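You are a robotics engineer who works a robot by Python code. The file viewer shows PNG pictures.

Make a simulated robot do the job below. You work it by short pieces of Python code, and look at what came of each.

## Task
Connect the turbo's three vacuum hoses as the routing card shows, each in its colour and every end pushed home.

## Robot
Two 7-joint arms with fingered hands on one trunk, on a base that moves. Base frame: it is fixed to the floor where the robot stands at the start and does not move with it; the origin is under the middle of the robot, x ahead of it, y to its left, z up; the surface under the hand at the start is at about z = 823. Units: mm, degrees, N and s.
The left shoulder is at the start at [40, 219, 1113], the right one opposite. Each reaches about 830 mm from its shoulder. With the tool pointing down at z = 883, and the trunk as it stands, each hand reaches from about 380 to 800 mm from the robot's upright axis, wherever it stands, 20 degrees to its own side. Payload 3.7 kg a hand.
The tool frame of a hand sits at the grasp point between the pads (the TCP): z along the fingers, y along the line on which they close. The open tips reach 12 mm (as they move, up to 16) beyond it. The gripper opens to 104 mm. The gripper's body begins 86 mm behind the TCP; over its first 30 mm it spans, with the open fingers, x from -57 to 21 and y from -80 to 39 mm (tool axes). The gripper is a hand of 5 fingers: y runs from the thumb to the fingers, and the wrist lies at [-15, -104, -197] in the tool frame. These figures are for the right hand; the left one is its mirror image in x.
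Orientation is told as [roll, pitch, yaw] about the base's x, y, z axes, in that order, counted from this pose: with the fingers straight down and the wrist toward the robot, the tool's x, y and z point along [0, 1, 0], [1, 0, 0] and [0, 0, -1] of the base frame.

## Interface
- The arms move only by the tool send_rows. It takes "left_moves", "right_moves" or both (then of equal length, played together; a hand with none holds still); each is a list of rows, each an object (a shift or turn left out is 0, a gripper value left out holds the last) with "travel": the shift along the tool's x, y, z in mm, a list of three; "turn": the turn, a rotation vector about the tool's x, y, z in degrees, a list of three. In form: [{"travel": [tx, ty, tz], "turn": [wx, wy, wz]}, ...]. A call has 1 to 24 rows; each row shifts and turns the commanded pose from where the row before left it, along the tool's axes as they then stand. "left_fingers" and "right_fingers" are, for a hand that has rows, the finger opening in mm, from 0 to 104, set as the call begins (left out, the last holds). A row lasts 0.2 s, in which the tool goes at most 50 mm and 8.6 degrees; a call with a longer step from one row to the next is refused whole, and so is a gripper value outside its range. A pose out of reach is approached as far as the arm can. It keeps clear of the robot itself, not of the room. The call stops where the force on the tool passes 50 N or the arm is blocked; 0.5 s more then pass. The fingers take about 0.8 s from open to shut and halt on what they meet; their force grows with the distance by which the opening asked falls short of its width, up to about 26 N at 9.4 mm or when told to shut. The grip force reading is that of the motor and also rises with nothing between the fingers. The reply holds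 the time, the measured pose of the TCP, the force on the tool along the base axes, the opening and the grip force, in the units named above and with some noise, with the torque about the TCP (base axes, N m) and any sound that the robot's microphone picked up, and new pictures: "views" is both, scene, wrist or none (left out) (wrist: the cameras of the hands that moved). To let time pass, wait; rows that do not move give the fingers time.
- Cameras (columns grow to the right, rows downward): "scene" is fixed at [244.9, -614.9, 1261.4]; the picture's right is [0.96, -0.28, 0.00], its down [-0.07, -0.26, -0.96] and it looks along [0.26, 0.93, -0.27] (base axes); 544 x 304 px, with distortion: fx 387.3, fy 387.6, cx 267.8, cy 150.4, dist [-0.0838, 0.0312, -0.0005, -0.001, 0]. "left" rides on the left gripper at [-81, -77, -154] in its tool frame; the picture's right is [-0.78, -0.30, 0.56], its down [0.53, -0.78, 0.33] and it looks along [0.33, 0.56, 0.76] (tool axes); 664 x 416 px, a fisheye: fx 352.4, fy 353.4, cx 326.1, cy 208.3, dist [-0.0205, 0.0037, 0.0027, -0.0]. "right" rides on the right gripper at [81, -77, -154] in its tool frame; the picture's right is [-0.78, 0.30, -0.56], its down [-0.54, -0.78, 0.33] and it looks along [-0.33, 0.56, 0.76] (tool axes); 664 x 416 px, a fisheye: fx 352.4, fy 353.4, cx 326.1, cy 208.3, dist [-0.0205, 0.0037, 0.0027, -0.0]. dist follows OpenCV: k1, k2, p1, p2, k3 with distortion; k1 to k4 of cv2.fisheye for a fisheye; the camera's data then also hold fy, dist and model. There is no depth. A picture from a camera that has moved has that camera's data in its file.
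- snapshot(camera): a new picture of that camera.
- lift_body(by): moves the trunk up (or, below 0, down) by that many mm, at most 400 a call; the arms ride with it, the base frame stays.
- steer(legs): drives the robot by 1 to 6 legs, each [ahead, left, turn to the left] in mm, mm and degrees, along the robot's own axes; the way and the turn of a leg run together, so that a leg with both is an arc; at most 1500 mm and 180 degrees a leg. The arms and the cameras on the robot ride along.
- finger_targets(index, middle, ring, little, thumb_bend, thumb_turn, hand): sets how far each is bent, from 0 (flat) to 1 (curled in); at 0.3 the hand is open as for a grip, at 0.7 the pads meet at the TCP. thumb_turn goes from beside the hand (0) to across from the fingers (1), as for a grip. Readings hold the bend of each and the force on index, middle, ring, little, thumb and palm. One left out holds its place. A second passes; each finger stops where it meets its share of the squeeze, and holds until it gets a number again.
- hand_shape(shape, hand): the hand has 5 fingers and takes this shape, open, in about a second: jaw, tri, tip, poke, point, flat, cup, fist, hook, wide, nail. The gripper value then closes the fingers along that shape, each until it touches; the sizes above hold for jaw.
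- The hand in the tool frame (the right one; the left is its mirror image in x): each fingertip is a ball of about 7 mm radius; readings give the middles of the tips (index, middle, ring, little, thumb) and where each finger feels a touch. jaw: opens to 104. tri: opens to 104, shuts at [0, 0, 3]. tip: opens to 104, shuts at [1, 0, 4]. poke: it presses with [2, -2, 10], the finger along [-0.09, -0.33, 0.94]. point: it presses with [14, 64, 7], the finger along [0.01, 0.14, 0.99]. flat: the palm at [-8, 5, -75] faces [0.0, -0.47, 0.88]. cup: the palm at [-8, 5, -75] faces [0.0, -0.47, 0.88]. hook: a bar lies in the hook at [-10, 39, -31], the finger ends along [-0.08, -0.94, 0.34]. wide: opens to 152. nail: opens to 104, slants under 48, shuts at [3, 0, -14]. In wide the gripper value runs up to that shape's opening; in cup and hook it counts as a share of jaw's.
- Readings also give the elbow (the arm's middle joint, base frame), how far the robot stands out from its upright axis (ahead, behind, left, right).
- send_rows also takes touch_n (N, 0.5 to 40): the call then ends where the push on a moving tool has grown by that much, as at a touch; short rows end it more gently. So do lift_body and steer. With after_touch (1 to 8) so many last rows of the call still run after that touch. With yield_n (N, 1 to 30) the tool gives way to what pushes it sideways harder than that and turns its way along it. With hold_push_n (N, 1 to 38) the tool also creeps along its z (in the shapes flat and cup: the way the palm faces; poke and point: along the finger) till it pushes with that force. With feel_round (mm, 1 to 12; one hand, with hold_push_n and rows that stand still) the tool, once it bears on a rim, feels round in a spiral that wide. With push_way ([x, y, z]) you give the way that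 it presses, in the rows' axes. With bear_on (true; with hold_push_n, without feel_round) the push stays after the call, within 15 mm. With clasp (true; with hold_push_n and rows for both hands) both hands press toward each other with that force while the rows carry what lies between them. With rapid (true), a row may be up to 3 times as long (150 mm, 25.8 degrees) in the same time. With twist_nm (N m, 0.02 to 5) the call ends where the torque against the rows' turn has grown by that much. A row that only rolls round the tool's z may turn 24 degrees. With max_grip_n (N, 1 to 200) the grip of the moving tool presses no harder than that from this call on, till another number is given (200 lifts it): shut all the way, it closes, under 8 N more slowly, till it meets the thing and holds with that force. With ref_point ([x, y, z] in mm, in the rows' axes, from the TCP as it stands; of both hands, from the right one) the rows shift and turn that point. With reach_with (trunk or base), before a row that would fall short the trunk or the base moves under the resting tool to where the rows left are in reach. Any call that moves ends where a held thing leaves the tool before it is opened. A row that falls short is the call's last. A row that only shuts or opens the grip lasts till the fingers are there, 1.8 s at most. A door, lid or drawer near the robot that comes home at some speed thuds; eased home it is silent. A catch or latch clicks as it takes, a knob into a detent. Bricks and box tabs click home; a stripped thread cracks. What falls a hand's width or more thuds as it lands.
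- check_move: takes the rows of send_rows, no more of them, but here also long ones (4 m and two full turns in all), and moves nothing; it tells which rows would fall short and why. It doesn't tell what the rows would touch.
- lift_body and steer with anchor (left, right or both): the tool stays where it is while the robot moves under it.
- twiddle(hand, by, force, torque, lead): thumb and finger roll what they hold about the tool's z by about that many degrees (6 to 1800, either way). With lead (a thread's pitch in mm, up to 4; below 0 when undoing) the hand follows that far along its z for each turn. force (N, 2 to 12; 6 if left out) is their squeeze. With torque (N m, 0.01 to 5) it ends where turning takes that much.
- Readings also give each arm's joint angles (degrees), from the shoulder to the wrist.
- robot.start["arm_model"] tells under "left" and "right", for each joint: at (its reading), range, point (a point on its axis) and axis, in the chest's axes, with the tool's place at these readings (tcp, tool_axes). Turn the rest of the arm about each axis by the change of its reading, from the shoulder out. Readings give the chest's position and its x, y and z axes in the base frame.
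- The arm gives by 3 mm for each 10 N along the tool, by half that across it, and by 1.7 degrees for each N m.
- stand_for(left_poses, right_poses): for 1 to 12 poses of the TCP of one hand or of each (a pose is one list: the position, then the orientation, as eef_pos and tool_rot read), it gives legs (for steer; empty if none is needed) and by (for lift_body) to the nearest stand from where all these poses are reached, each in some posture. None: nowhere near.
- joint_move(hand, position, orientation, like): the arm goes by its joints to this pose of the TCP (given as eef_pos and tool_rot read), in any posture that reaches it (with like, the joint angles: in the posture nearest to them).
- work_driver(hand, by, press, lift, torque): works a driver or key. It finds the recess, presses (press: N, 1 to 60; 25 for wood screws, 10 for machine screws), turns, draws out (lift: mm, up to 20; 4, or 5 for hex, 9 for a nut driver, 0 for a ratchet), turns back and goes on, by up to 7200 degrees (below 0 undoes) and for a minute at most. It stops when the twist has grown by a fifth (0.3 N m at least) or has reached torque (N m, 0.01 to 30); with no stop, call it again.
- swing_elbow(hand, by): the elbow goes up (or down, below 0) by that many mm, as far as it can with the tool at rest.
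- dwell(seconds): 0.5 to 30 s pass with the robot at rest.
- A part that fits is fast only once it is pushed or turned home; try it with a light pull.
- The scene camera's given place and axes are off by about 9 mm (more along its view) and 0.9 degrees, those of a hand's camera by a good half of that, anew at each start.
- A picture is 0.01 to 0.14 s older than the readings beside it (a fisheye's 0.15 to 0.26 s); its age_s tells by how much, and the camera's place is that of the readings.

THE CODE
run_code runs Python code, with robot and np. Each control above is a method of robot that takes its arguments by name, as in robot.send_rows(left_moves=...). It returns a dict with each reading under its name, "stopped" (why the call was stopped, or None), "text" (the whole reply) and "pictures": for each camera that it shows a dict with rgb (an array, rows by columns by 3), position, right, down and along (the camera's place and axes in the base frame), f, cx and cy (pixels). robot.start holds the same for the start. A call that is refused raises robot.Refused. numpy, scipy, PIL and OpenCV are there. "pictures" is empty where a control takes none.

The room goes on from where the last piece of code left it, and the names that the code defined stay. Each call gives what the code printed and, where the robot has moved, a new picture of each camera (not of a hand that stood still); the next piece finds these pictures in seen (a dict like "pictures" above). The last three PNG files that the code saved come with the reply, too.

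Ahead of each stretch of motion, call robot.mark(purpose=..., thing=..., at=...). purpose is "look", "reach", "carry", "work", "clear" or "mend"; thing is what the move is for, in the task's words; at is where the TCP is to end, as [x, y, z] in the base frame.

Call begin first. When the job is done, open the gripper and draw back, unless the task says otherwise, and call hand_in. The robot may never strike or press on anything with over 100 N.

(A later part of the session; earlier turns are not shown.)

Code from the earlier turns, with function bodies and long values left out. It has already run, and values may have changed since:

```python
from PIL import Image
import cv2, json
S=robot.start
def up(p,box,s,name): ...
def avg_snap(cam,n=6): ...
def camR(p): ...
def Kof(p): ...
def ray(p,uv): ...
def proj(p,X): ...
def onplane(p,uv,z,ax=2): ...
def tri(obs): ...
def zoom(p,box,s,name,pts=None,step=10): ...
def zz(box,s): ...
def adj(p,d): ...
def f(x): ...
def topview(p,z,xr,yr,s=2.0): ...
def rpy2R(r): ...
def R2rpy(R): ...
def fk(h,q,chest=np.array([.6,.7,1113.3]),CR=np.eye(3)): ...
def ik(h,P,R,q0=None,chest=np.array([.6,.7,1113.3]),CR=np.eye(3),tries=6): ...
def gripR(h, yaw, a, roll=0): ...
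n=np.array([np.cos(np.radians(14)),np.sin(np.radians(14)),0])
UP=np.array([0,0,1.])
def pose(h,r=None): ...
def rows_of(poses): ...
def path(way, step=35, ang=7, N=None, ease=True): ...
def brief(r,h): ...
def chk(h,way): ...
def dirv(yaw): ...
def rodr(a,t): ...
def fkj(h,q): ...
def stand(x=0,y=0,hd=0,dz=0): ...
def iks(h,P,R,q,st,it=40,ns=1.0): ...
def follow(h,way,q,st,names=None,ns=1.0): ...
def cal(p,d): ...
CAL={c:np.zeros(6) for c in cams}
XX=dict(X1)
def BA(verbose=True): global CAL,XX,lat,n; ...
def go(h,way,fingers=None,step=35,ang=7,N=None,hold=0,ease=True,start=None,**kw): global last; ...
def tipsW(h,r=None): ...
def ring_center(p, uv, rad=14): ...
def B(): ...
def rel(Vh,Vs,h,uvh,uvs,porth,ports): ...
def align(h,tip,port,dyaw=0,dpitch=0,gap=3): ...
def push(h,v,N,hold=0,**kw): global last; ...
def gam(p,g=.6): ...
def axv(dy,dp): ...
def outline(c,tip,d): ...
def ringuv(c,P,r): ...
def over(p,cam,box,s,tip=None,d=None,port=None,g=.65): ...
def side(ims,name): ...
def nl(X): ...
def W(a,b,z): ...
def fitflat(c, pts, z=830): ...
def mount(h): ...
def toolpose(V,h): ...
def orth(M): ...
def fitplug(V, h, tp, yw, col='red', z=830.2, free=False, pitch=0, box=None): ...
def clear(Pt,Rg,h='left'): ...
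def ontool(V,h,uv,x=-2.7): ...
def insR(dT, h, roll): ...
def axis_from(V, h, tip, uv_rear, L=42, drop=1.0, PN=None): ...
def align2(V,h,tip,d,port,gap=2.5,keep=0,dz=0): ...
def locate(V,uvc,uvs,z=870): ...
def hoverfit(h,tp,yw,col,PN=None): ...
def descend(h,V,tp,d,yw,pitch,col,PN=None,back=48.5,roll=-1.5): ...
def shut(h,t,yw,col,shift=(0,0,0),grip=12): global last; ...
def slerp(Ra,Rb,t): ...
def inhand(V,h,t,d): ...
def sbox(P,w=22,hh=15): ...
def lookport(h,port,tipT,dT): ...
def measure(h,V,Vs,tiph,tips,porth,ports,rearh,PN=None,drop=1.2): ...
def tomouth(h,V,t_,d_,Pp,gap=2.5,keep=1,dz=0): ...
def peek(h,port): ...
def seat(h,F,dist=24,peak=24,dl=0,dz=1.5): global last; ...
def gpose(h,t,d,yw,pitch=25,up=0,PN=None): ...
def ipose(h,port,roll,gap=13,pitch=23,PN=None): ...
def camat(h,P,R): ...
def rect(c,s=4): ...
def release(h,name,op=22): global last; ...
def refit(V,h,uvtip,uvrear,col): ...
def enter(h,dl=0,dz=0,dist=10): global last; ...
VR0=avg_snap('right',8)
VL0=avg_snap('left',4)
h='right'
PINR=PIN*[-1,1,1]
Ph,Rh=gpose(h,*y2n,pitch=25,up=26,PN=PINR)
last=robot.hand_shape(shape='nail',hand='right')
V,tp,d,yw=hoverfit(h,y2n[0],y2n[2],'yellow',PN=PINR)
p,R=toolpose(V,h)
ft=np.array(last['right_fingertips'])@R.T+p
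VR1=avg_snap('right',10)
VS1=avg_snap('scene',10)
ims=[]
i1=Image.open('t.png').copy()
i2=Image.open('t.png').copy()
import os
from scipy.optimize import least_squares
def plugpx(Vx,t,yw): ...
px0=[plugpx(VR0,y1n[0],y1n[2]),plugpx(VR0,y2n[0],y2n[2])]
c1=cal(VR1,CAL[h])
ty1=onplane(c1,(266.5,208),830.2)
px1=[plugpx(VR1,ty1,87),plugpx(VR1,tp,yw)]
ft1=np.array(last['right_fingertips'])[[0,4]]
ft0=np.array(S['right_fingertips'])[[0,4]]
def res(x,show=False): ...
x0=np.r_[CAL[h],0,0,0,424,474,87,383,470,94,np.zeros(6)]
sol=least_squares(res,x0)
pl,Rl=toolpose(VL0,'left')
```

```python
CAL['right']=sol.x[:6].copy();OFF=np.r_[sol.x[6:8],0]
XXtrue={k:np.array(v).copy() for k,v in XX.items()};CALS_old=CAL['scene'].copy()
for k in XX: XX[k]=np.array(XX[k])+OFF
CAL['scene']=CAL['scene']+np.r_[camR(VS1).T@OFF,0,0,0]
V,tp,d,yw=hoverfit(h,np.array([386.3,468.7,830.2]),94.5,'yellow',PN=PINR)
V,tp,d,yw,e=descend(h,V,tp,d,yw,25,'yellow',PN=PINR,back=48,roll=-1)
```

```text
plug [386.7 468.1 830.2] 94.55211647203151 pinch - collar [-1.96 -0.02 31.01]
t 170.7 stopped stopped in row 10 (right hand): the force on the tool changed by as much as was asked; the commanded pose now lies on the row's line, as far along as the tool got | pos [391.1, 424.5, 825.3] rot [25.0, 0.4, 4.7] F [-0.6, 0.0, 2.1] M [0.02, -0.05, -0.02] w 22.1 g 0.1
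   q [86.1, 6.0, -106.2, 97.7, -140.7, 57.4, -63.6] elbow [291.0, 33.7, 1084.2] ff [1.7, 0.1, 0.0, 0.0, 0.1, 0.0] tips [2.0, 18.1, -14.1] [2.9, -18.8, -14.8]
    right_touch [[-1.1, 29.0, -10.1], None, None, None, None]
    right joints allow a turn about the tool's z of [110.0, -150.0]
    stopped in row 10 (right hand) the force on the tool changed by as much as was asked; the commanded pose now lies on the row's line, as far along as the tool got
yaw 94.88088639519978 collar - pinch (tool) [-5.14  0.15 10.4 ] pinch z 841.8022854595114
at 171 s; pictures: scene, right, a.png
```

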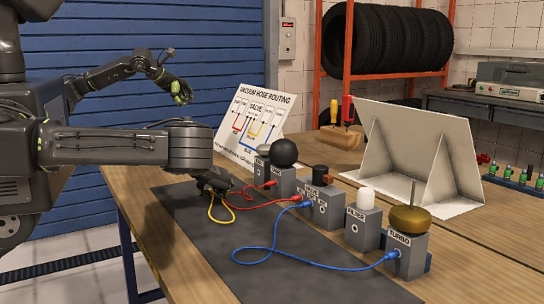

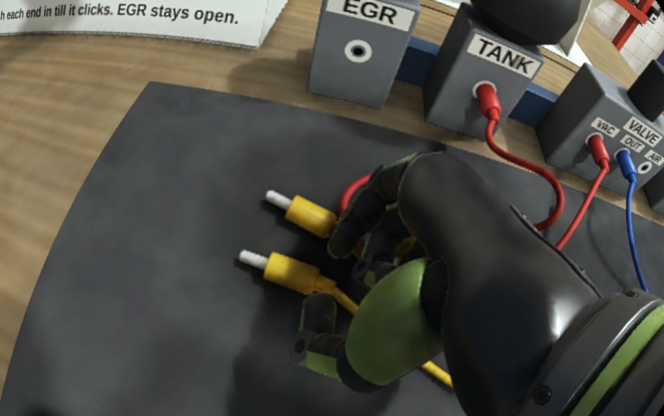

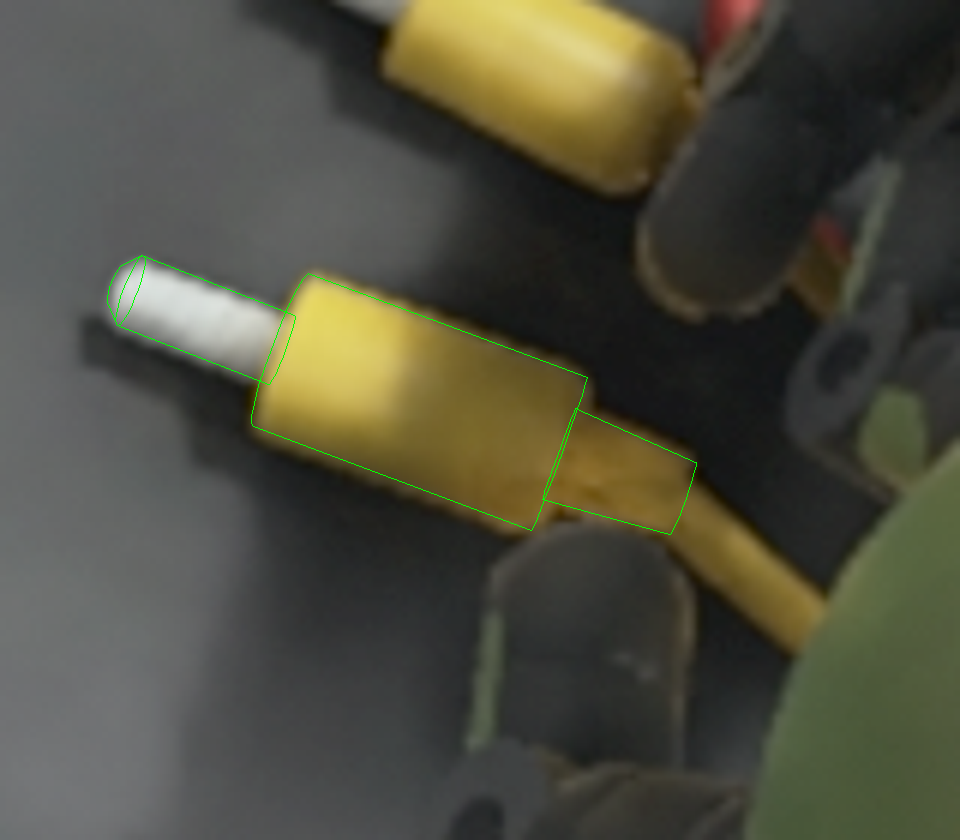

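```python
p,R=pose(h);ey=R[:,1]*[1,1,0];ey/=np.linalg.norm(ey)
R2=rodr(UP,np.radians(-4))@R;pc=p+R@PINR
W=lambda s,dz,Rx:(pc+s*ey+dz*UP-Rx@PINR,Rx)
go(h,[W(-5,0,R),W(-9,-5,R),W(-11.5,-11,R2),W(-11.5,-14,R2)],fingers=14,step=3,touch_n=4)
V=avg_snap(h,5);t,d,y=fitplug(V,h,tp-3*ey,yw-5,'yellow');t,d,y=fitplug(V,h,t,y,'yellow');p,R=toolpose(V,h);e=R.T@(t-48*d-(p+R@PINR));print('yaw',y,'collar - pinch (tool)',e,'pinch z',(p+R@PINR)[2])
over(V,h,(225,170,385,330),6,t,d,g=.55).save('a.png')
```

```text
t 172.2 stopped stopped in row 5 (right hand): the force on the tool changed by as much as was asked; the commanded pose now lies on the row's line, as far along as the tool got | pos [385.3, 422.5, 825.3] rot [25.1, 0.8, 4.5] F [0.4, -2.7, 2.0] M [0.01, -0.03, 0.04] w 14.5 g 0.0
   q [86.0, 6.4, -106.1, 99.0, -140.7, 58.1, -62.9] elbow [288.2, 36.4, 1083.3] ff [3.8, 0.1, 0.0, 0.1, 0.1, 0.0] tips [2.0, 14.8, -14.2] [2.5, -15.6, -15.2]
    right_touch [[2.6, 10.1, -7.2], None, None, None, None]
    right joints allow a turn about the tool's z of [120.0, -150.0]
    stopped in row 5 (right hand) the force on the tool changed by as much as was asked; the commanded pose now lies on the row's line, as far along as the tool got
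yaw 83.28822660851603 collar - pinch (tool) [-2.27 -1.57 10.24] pinch z 840.4140812401062
at 172 s; pictures: scene, right, a.png
```

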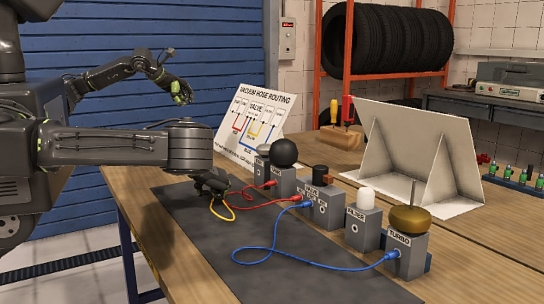

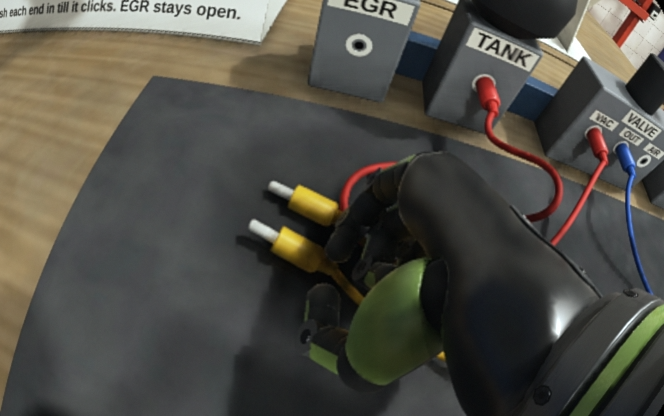

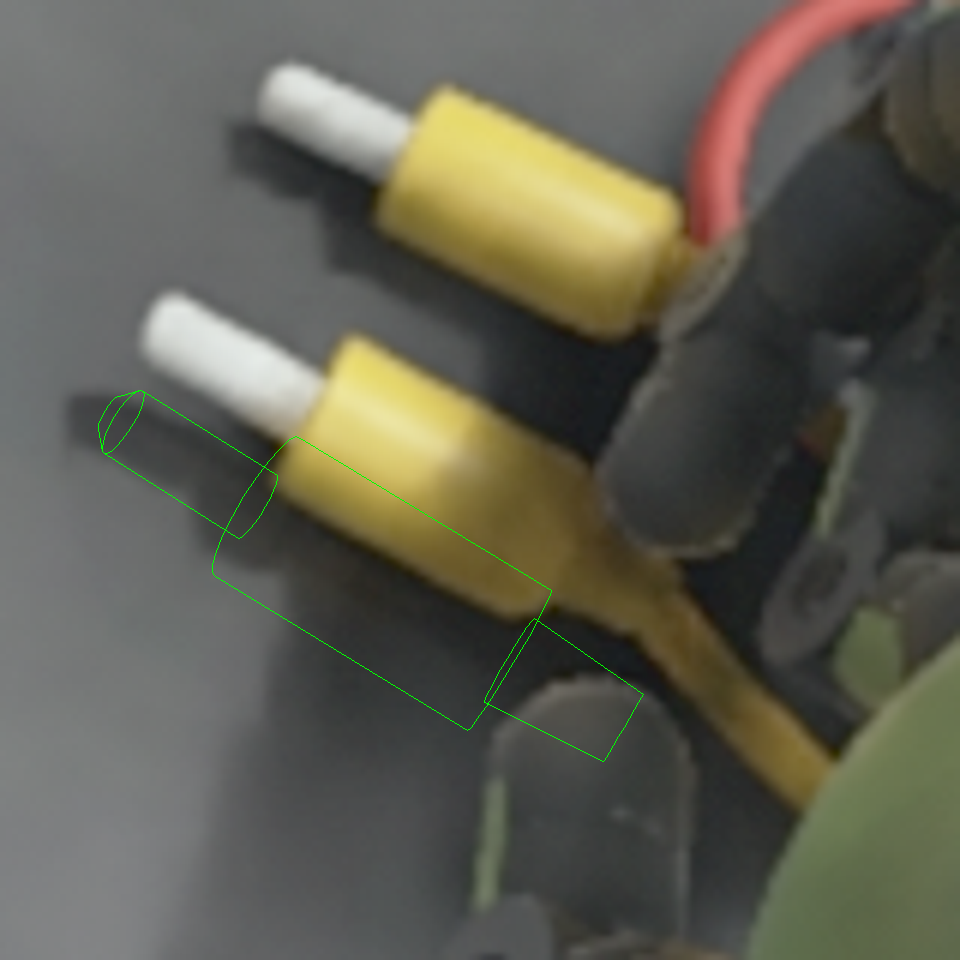

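```python
V=avg_snap(h,8);Vs=avg_snap('scene',10)
c=cal(V,CAL[h]);z=zz((225,170),6)
def fit6(V,t,yw,pt=0,zr=830.2):
    # outline fit with free pitch; height of the body's rear end is given
    from scipy.ndimage import map_coordinates as mc
    from scipy.optimize import minimize
    c=cal(V,CAL[h]);im=cv2.GaussianBlur(V['rgb'].astype(np.float32),(0,0),.5);F=np.sqrt(np.minimum(im[...,1],150)/255)
    def model(x):
        d=rodr(UP,np.radians(x[2]))@np.array([np.cos(np.radians(x[3])),0,np.sin(np.radians(x[3]))]);return np.array([x[0],x[1],zr])+42*d,d
    def score(x):
        t,d=model(x);v=t-30*d-c['position'];e=np.cross(d,v);e/=np.linalg.norm(e);val=lambda P:(lambda uv:mc(F,[uv[:,1],uv[:,0]],order=1))(proj(c,P));sc=0
        ss=np.linspace(-18,-38,12)[:,None];s2=np.linspace(-3,-13,8)[:,None]
        for sg in(1,-1):
            sc+=np.mean(val(t+ss*d+sg*6.7*e)-val(t+ss*d+sg*7.9*e))+.7*np.mean(val(t+s2*d+sg*2.9*e)-val(t+s2*d+sg*4.1*e))
            q=np.linspace(4.8,6.3,4)[:,None];sc+=.5*np.mean(val(t-16.8*d+sg*q*e)-val(t-15*d+sg*q*e))+.5*np.mean(val(t-41.2*d+sg*q*e)-val(t-43*d+sg*q*e))
        q=np.linspace(-1,1,4)[:,None];sc+=.7*np.mean(val(t-.8*d+q*e)-val(t+.8*d+q*e))
        return -sc
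    k=t-42*np.array([np.cos(np.radians(yw)),np.sin(np.radians(yw)),0]);x0=np.array([k[0],k[1],yw,pt])
    for it in range(2):
        r=minimize(score,x0,method='Nelder-Mead',options=dict(initial_simplex=x0+np.r_[[[0,0,0,0]],np.diag([1,1,2.,3])],xatol=.02,fatol=1e-5));x0=r.x
    t,d=model(r.x);return t,d,r.x[2],r.x[3]
t,d,y=refit(V,h,z(150,320),z(565,545),'yellow')
t6,d6,y6,p6=fit6(V,t,y);print(t6,y6,p6)
p,R=toolpose(V,h);ft=np.array(last['right_fingertips'])@R.T+p
print('rear face',t6-42*d6,'index',ft[0],'thumb',ft[4],'touch',p+R@np.array(last['right_touch'][0]))
t1,d1,yy1=fitplug(V,h,onplane(c,z(265,95),830.2),86,'yellow');print('y1',t1,yy1,t1-48*d1)
side([over(V,h,(225,170,385,330),5,t6,d6,g=.55),over(V,h,(225,170,385,330),5,t1,d1,g=.55)],'a.png')
zoom(gam(Vs,.7),(185,160,255,215),14,'b.png',pts=proj(cal(Vs,CAL['scene']),[ft[0],ft[4],t6]))
```

```text
picked [397.58 471.42 830.2 ] 86.26772042444304
plug [397.97 470.19 830.2 ] 84.97660457573326
[392.36 468.44 841.72] 92.61161643347153 15.92646980308065
rear face [394.2  428.09 830.2 ] index [400.46 420.64 840.06] thumb [370.17 418.39 841.6 ] touch [395.43 423.77 834.03]
y1 [426.22 474.09 830.2 ] 87.4908842650411 [424.12 426.14 830.2 ]
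at 172 s; pictures: a.png, b.png
```

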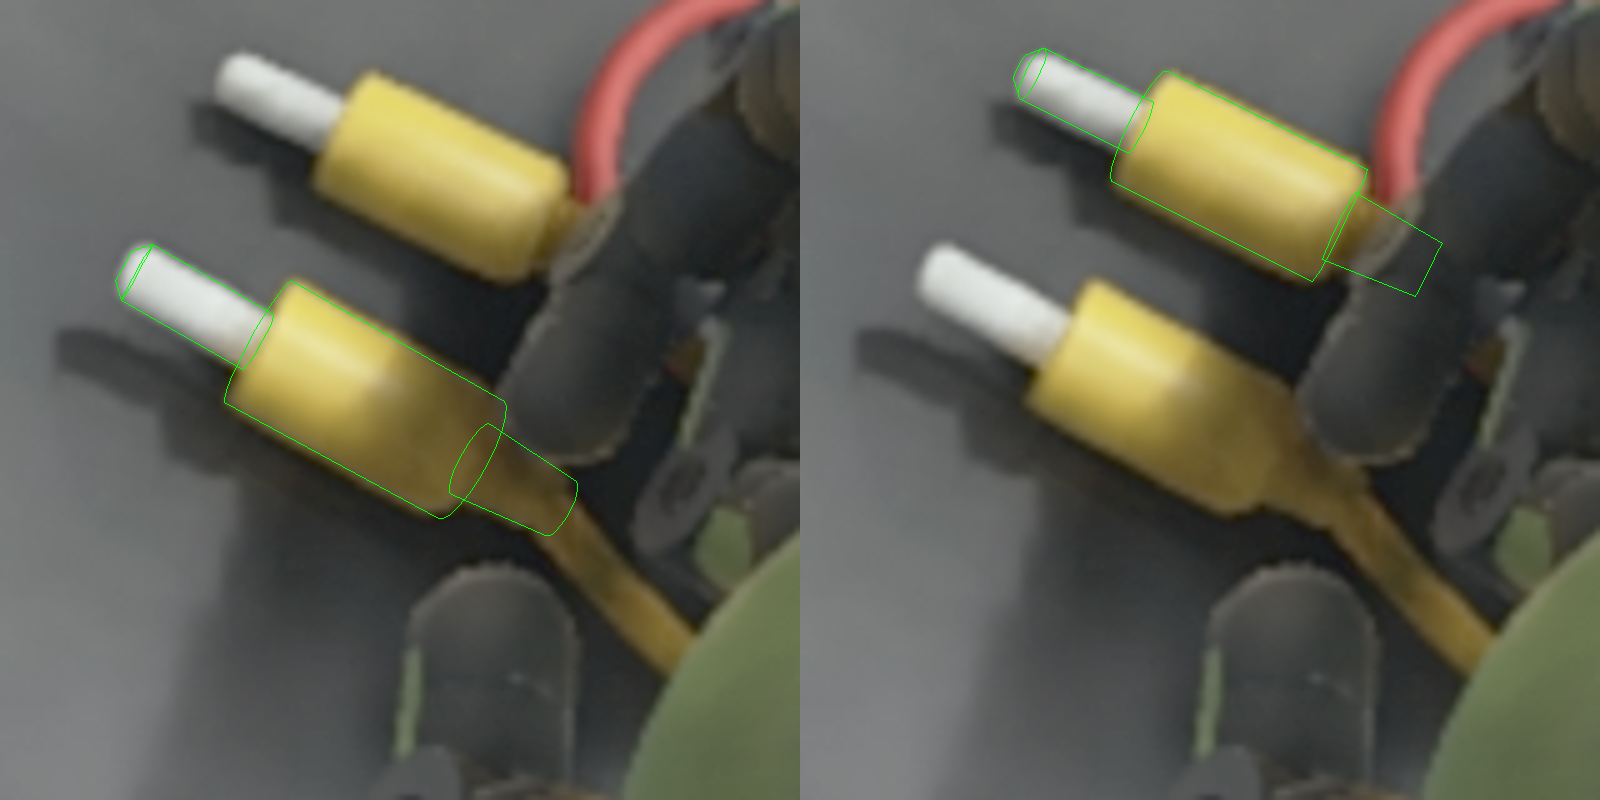

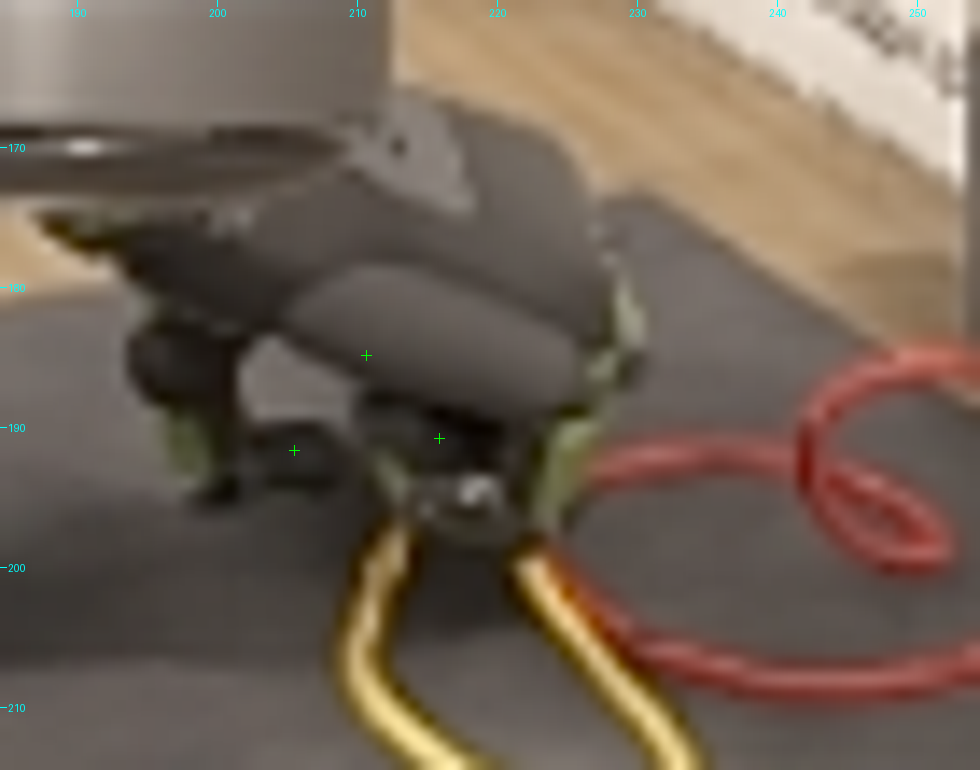

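```python
p,R=toolpose(V,h);ib=np.array(last['right_fingertips'][0])
def Wb(b,yaw):
    Rx=gripR(h,yaw,25,1);return (np.array(b,float)-Rx@ib,Rx)
robot.mark(purpose="reach",thing="yellow hose, first end",at=[float(v) for v in Wb((394.5,419.5,830.5),81)[0]])
go(h,[Wb((403.5,417.5,839),87),Wb((402.5,416.5,834),82),Wb((397,417.5,831.5),82),Wb((394.5,419.5,829),81)],start=(p,R),step=3,ang=3,touch_n=6)
V=avg_snap(h,6);p,R=toolpose(V,h);ft=np.array(last['right_fingertips'])@R.T+p;print('index',ft[0],'thumb',ft[4])
c=cal(V,CAL[h]);zoom(gam(V,.55),(225,170,385,330),6,'a.png')
```

```text
t 174.8 stopped stopped in row 10 (right hand): the force on the tool changed by as much as was asked; the commanded pose now lies on the row's line, as far along as the tool got | pos [383.4, 422.6, 819.2] rot [25.4, 0.4, -8.4] F [0.7, 1.7, 3.1] M [-0.06, -0.09, 0.1] w 15.3 g 0.1
   q [83.7, 2.5, -105.4, 99.0, -144.3, 70.8, -50.5] elbow [291.4, 55.4, 1068.6] ff [0.0, 0.0, 0.1, 0.0, 0.0, 0.0] tips [2.0, 14.8, -14.2] [2.5, -15.6, -15.2]
    right joints allow a turn about the tool's z of [300.0, -160.0]
    stopped in row 10 (right hand) the force on the tool changed by as much as was asked; the commanded pose now lies on the row's line, as far along as the tool got
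index [398.24 416.09 834.29] thumb [368.18 420.59 835.63]
at 175 s; pictures: scene, right, a.png
```

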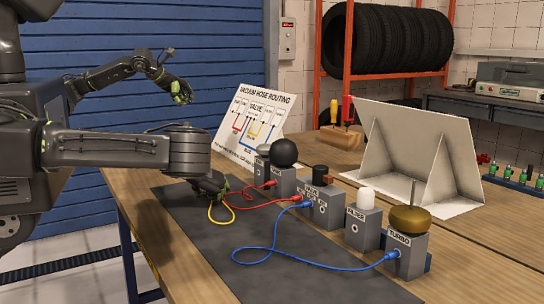

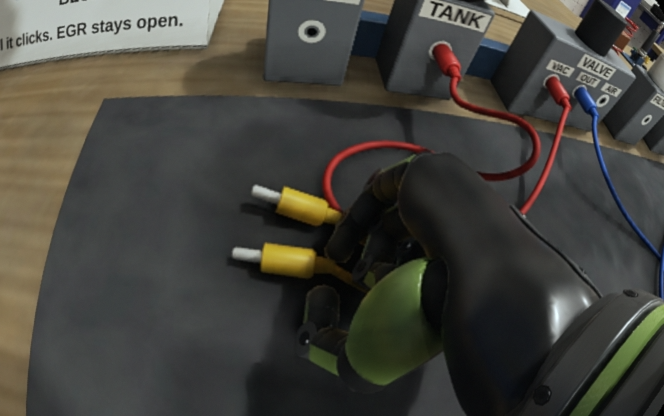

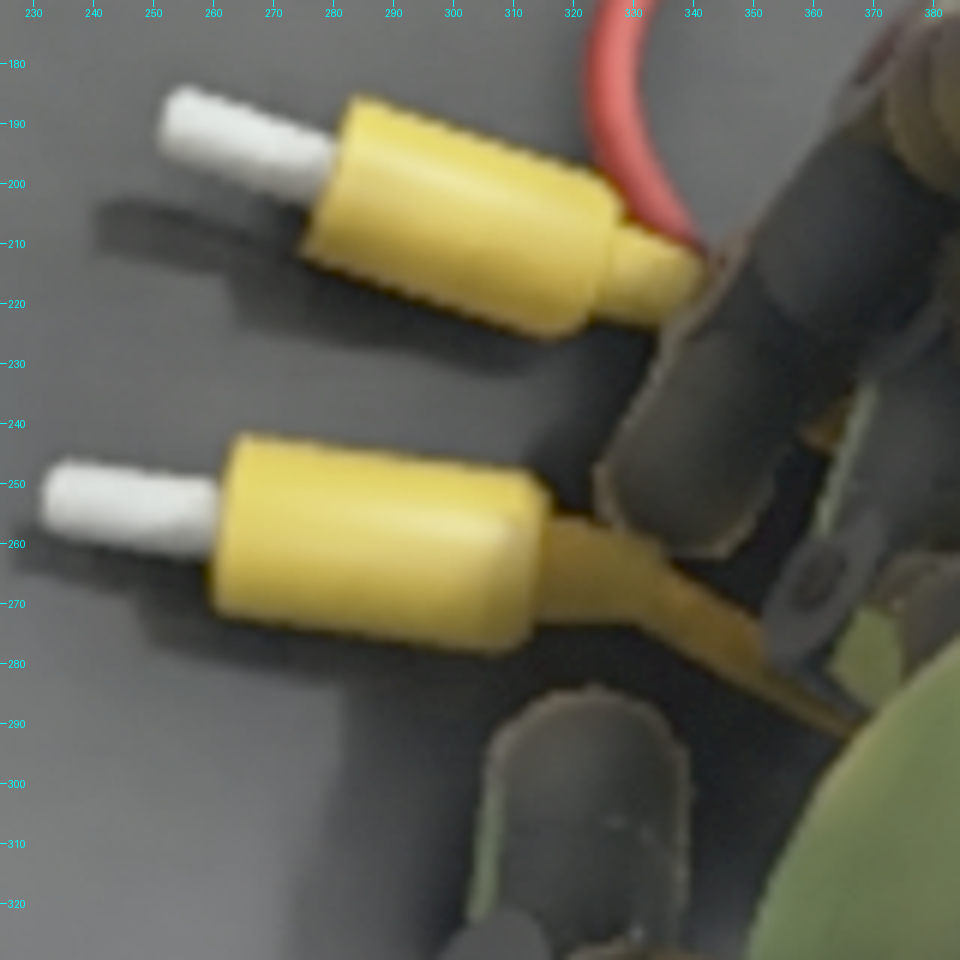

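```python
z=zz((225,170),6)
t,d,y=refit(V,h,z(45,497),z(530,565),'yellow')
t6,d6,y6,p6=fit6(V,t,y);print(t6,y6,p6,'collar',t6-48*d6)
print('tool',R.T@(t-48*d-(p+R@PINR)))
t1,d1,yy1,pp1=fit6(V,onplane(c,z(165,120),830.2),86,10);print('y1',t1,yy1,pp1,t1-48*d1)
side([over(V,h,(225,170,385,330),5,t6,d6,g=.55),over(V,h,(225,170,385,330),5,t1,d1,g=.55)],'a.png')
```

```text
picked [384.93 469.59 830.2 ] 95.98224112625505
plug [385.36 469.93 830.2 ] 95.46865252302884
[384.63 469.66 831.42] 96.54555122137002 1.6600496150557584 collar [390.1  421.99 830.03]
tool [1.61 7.62 5.5 ]
y1 [420.21 468.63 837.55] 90.17471991686061 10.078281635866578 [420.35 421.37 829.15]
at 175 s; pictures: a.png
```

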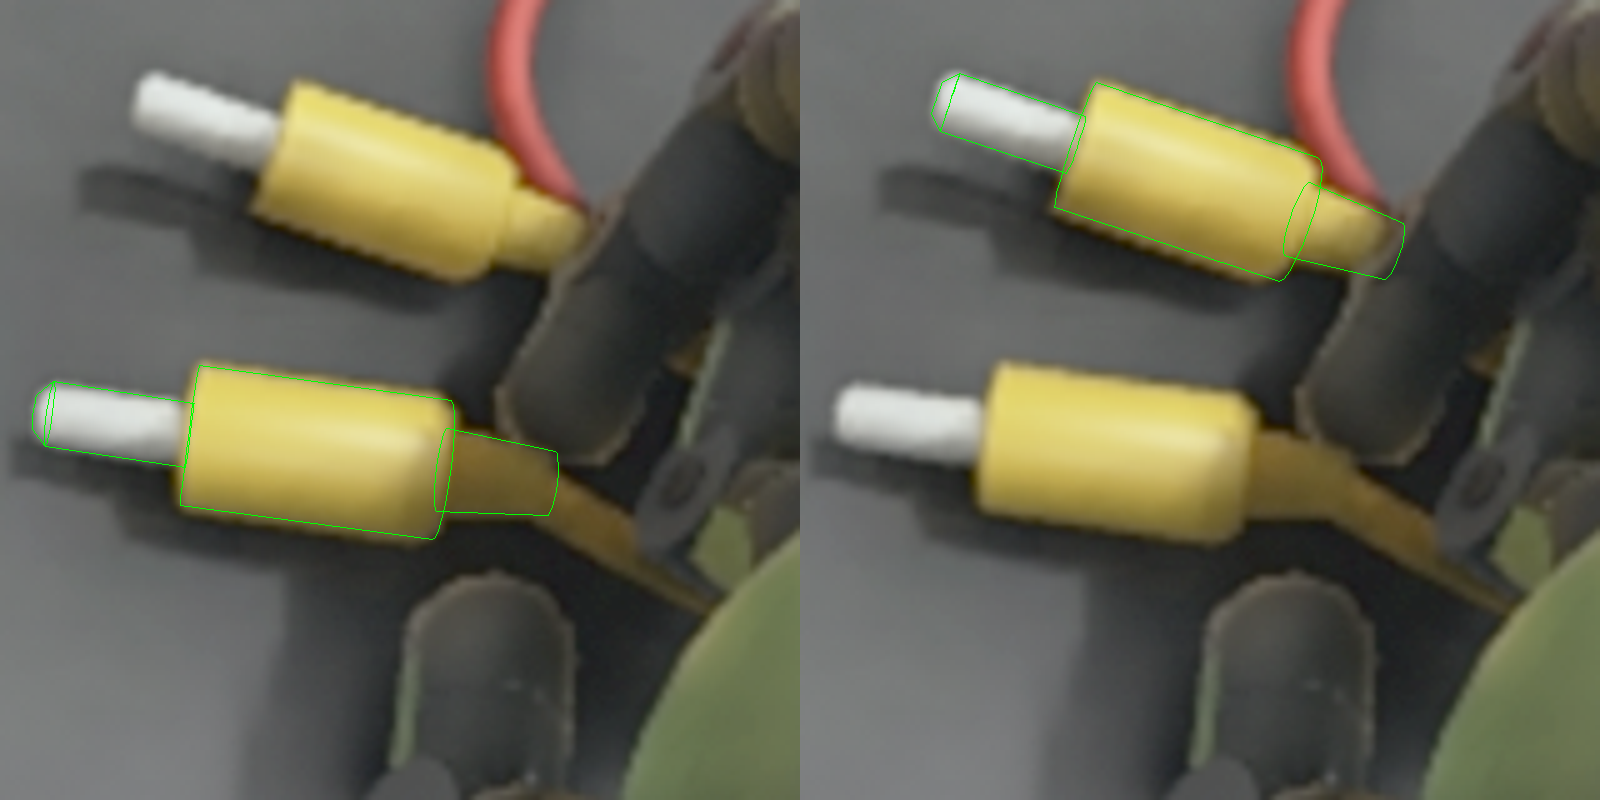

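```python
p,R=toolpose(V,h)
go(h,[Wb((397.5,416.5,835.8),81.6),Wb((392,418.5,835),81.6),Wb((391.5,419,832),81.6),Wb((391.5,419,827),81.6)],start=(p,R),step=2.5,ang=3,touch_n=7)
V=avg_snap(h,6);p,R=toolpose(V,h);ft=np.array(last['right_fingertips'])@R.T+p;print('index',ft[0],'thumb',ft[4])
c=cal(V,CAL[h]);zoom(gam(V,.55),(225,170,385,330),6,'a.png')
```

```text
t 177.4 stopped stopped in row 8 (right hand): the force on the tool changed by as much as was asked; the commanded pose now lies on the row's line, as far along as the tool got | pos [381.0, 423.8, 817.0] rot [25.2, 0.7, -8.8] F [1.1, -0.1, 2.7] M [-0.04, -0.09, 0.03] w 14.2 g 0.1
   q [83.6, 2.0, -105.4, 99.2, -144.0, 71.8, -49.9] elbow [292.4, 56.3, 1068.2] ff [0.1, 0.0, 0.0, 0.0, 0.1, 0.1] tips [3.1, 13.3, -13.3] [2.5, -15.6, -15.2]
    right joints allow a turn about the tool's z of [300.0, -160.0]
    stopped in row 8 (right hand) the force on the tool changed by as much as was asked; the commanded pose now lies on the row's line, as far along as the tool got
index [393.48 417.54 833.24] thumb [364.74 420.74 834.97]
at 177 s; pictures: scene, right, a.png
```

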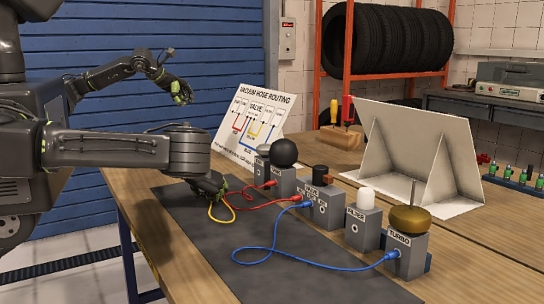

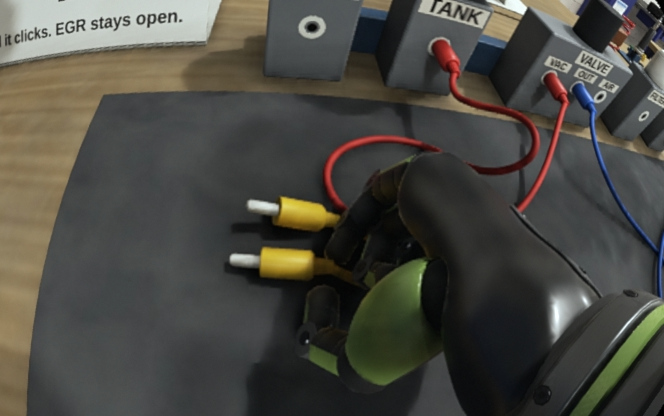

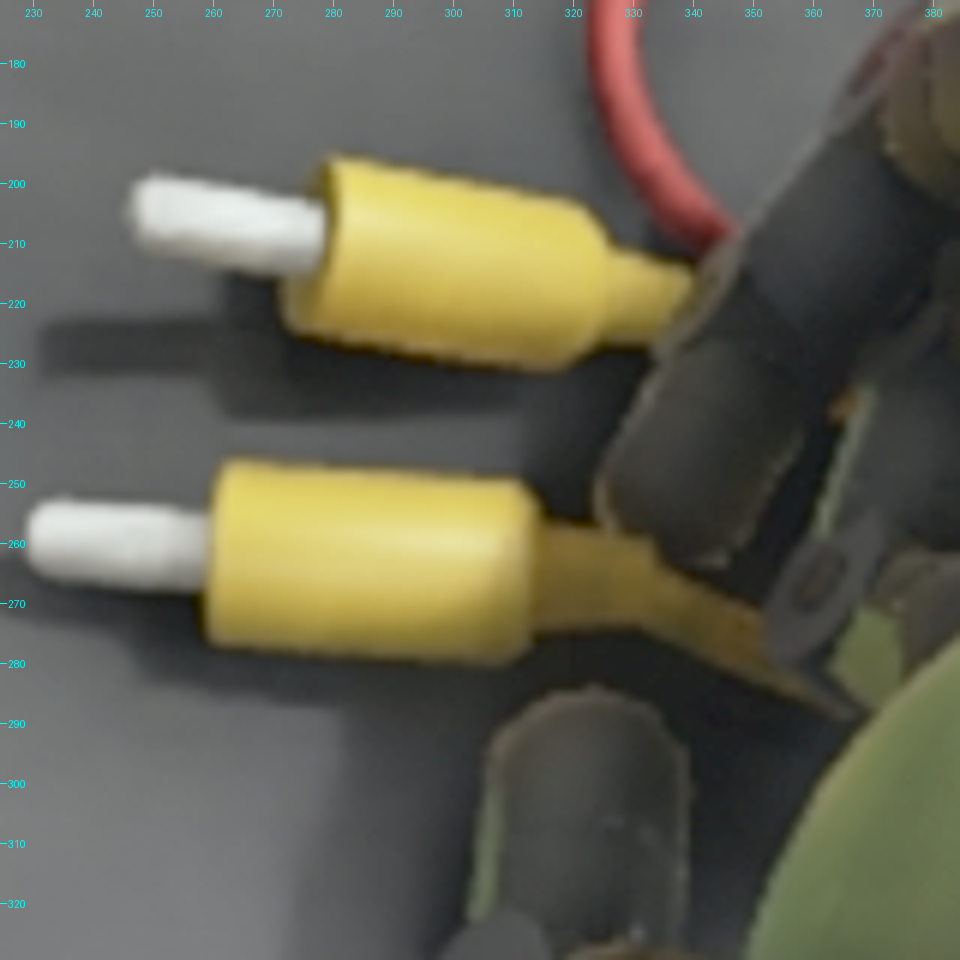

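```python
t,d,y=refit(V,h,z(30,533),z(525,575),'yellow');t6,d6,y6,p6=fit6(V,t,y);print(t6,y6,p6,'collar',t6-48*d6)
p,R=toolpose(V,h);KN=np.array([-1.5,31,-12]);kz=(p+R@KN)[2];print('knuckle',p+R@KN)
ywg=y-2;Rg=gripR(h,ywg,25,-3);dg=np.array([np.cos(np.radians(y)),np.sin(np.radians(y)),0])
col=t-48.3*dg;Pg=col-Rg@PINR-1.5*Rg[:,1];Pg[2]=kz-(Rg@KN)[2]
print('tips then',np.array(last['right_fingertips'])[[0,4]]@Rg.T+Pg,'knuckle',Pg+Rg@KN,'shift',Pg-p)
go(h,[(Pg,Rg)],start=(p,R),step=2,ang=3,hold=1,touch_n=8)
V=avg_snap(h,6);p,R=toolpose(V,h);ft=np.array(last['right_fingertips'])@R.T+p;print('index',ft[0],'thumb',ft[4])
t,d,y=fitplug(V,h,t,y,'yellow');t,d,y=fitplug(V,h,t,y,'yellow');e=R.T@(t-48*d-(p+R@PINR));print('yaw',y,'collar - pinch (tool)',e,'pinch z',(p+R@PINR)[2])
over(V,h,(225,170,385,330),6,t,d,g=.55).save('a.png')
```

```text
picked [378.07 469.74 830.2 ] 98.8981244073685
plug [377.72 469.84 830.2 ] 99.85846175657389
[376.91 469.57 832.27] 100.83926355066015 2.827723716611714 collar [385.93 422.49 829.9 ]
knuckle [410.36 411.19 829.96]
tips then [[399.5  424.54 832.15]
 [371.02 419.25 832.1 ]] knuckle [417.67 423.39 829.96] shift [ 5.99  3.18 -1.89]
t 179.4 stopped None | pos [383.4, 428.1, 818.3] rot [25.3, -2.6, 8.2] F [-2.3, -3.1, 5.8] M [-0.01, 0.07, -0.04] w 14.1 g 0.1
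   q [85.4, 6.3, -108.2, 99.2, -146.2, 55.3, -62.4] elbow [290.6, 35.4, 1076.1] ff [0.0, 0.0, 0.0, 0.0, 5.4, 0.1] tips [2.9, 14.4, -12.8] [3.4, -15.0, -14.6]
    right_touch [None, None, None, None, [-1.9, -17.6, -6.8]]
    right joints allow a turn about the tool's z of [130.0, -140.0]
index [397.86 426.65 832.23] thumb [368.73 422.23 832.72]
yaw 98.76092802715243 collar - pinch (tool) [-1.72  5.21  1.98] pinch z 832.4877838314989
at 180 s; pictures: scene, right, a.png
```

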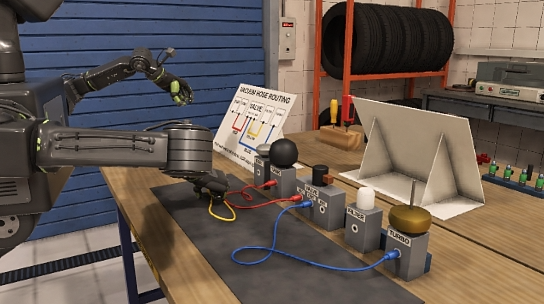

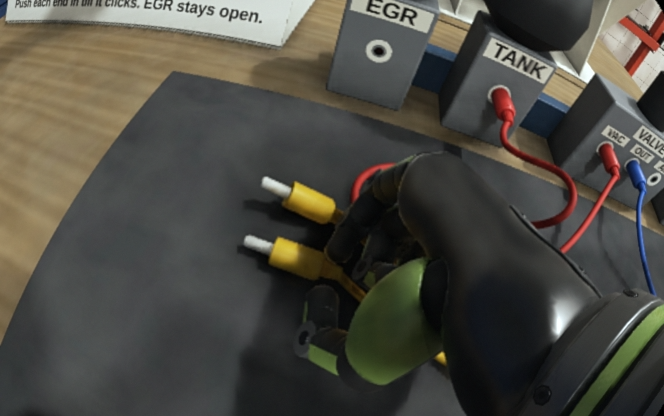

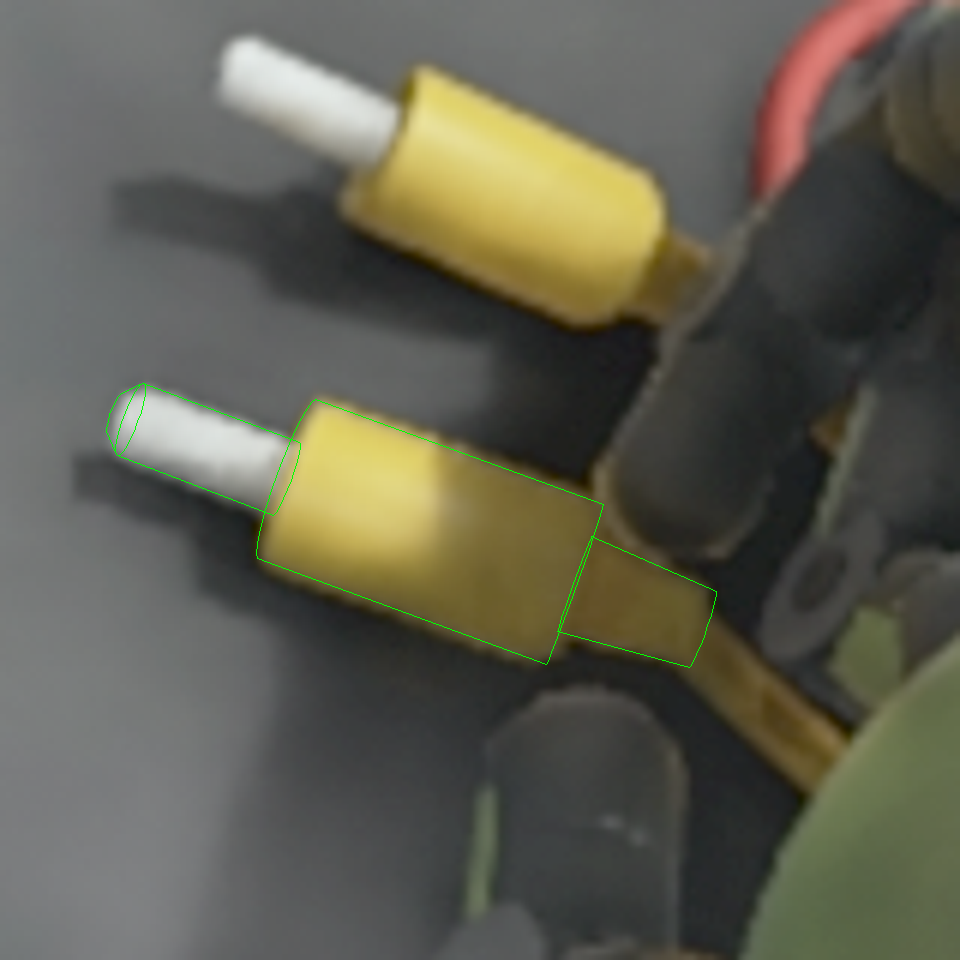

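```python
V,tp,d,yw=shut(h,t,y,'yellow',shift=(-.8,2,-.4))
p,R=toolpose(V,h);print('collar - pinch (tool)',R.T@(tp-48*d-(p+R@PINR)));print(last['right_fingertips'])
t6,d6,y6,p6=fit6(V,tp,yw);print(t6,y6,p6)
over(V,h,(225,170,385,330),6,t6,d6,g=.55).save('b.png')
```

```text
t 181.7 stopped None | pos [386.9, 425.7, 817.0] rot [25.1, -2.5, 8.2] F [0.0, 0.8, 3.2] M [-0.04, -0.02, 0.0] w 4.1 g 10.5
   q [85.4, 6.5, -108.3, 98.8, -146.1, 54.8, -62.8] elbow [289.8, 35.1, 1076.5] ff [6.0, 0.1, 0.0, 0.0, 8.6, 0.0] tips [4.3, 6.8, -13.9] [3.1, -10.7, -16.5]
    left_mean force [0.09, -0.11, 0.09]
    right_mean force [-0.1, 0.04, 3.25]
    right_touch [[4.8, 3.1, -14.5], None, None, None, [3.9, -8.5, -12.2]]
    right joints allow a turn about the tool's z of [120.0, -140.0]
yaw 98.20021982022008
collar - pinch (tool) [0.02 3.01 2.08]
[[4.3, 6.8, -13.9], [-8.5, -3.6, -56.0], [-25.1, -7.1, -62.8], [-35.6, -6.7, -68.7], [3.1, -10.7, -16.5]]
[379.84 470.42 834.11] 101.50391248567001 5.3351114159769715
at 182 s; pictures: scene, right, b.png
```

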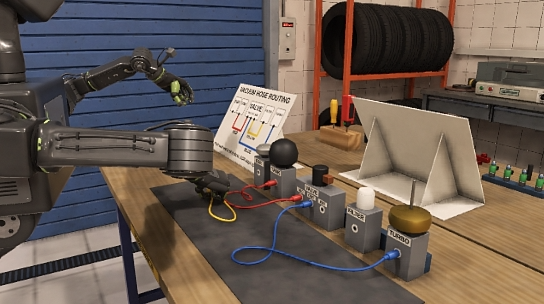

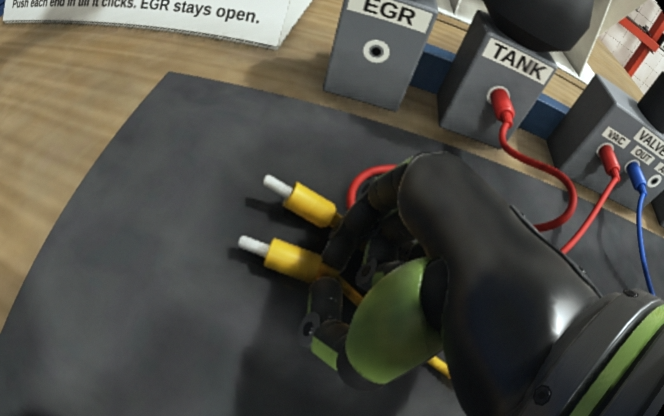

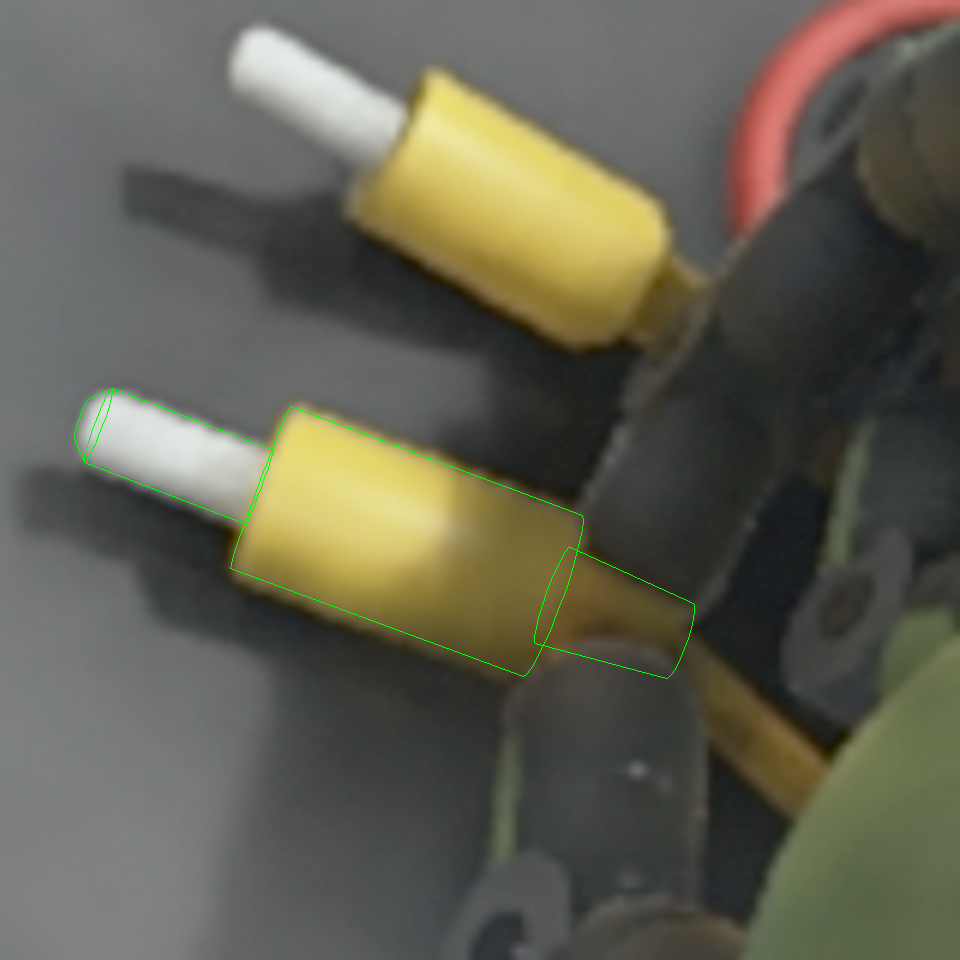

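```python
p,R=toolpose(V,h);cpos=cal(V,CAL[h])['position']
k=0.98;tE=cpos+k*(t6-cpos);tipT=R.T@(tE-p);dT=R.T@d6;print(tipT,dT,tipT-48*dT)
Ri=insR(dT,h,33);Pi=XX['AIR']-15*n-Ri@tipT;print(Pi,Ri,gripR(h,14.08,20,33))
way=[(p+[-4,-6,30],R),(np.array([405,335,895.]),slerp(R,Ri,.27)),(np.array([470,195,895.]),slerp(R,Ri,.8)),(Pi-32*n+[0,0,6],Ri),(Pi,Ri)]
print(len(path([(p,R)]+way,30,6.5)));r_=chk(h,way)
```

```text
[48.37 -2.36  1.59] [ 0.94 -0.05  0.34] [  3.24   0.21 -14.56]
[555.01 151.6  857.81] [[ 0.97  0.15  0.21]
 [ 0.01 -0.83  0.56]
 [ 0.26 -0.54 -0.8 ]] [[ 0.96  0.2   0.21]
 [ 0.05 -0.81  0.58]
 [ 0.29 -0.54 -0.79]]
19
every row is in reach
right fingertips at the last pose, as now bent (base frame): [[555.0, 138.0, 863.0], [533.0, 123.0, 899.0], [515.0, 121.0, 902.0], [503.0, 118.0, 903.0], [551.0, 151.0, 874.0]]
at 182 s; pictures: scene
```

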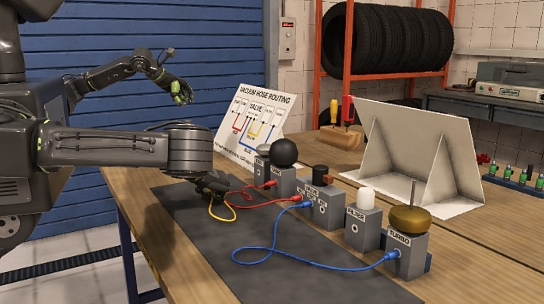

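```python
robot.mark(purpose="carry",thing="yellow hose, first end to AIR",at=[float(v) for v in Pi])
go(h,way,start=(p,R),step=30,ang=6.5,hold=2)
V,Vs,a,b=lookport(h,XX['AIR'],tipT,dT)
```

```text
t 186.0 stopped None | pos [553.4, 151.7, 852.8] rot [17.6, 33.0, -79.9] F [0.1, -1.2, 0.0] M [0.0, -0.02, 0.01] w 2.0 g 5.0
   q [85.7, 26.5, -92.0, 72.7, -105.2, 77.1, -41.4] elbow [266.5, -72.5, 1090.4] ff [5.0, 0.1, 0.0, 0.1, 4.6, 0.0] tips [5.6, 6.2, -13.3] [3.2, -10.9, -14.9]
    left_mean force [0.22, 0.16, -0.25]
    right_mean force [0.26, 0.05, -0.09]
    right_touch [[5.0, 1.5, -14.0], None, None, None, [3.9, -5.8, -15.4]]
    right joints allow a turn about the tool's z of [60.0, -190.0]
(np.int64(181), np.int64(195), np.int64(331), np.int64(305)) (np.int64(292), np.int64(197), np.int64(332), np.int64(227)) tip rel port by kinematics [-15.94  -0.72  -4.28]
at 186 s; pictures: scene, right, a.png, b.png
```

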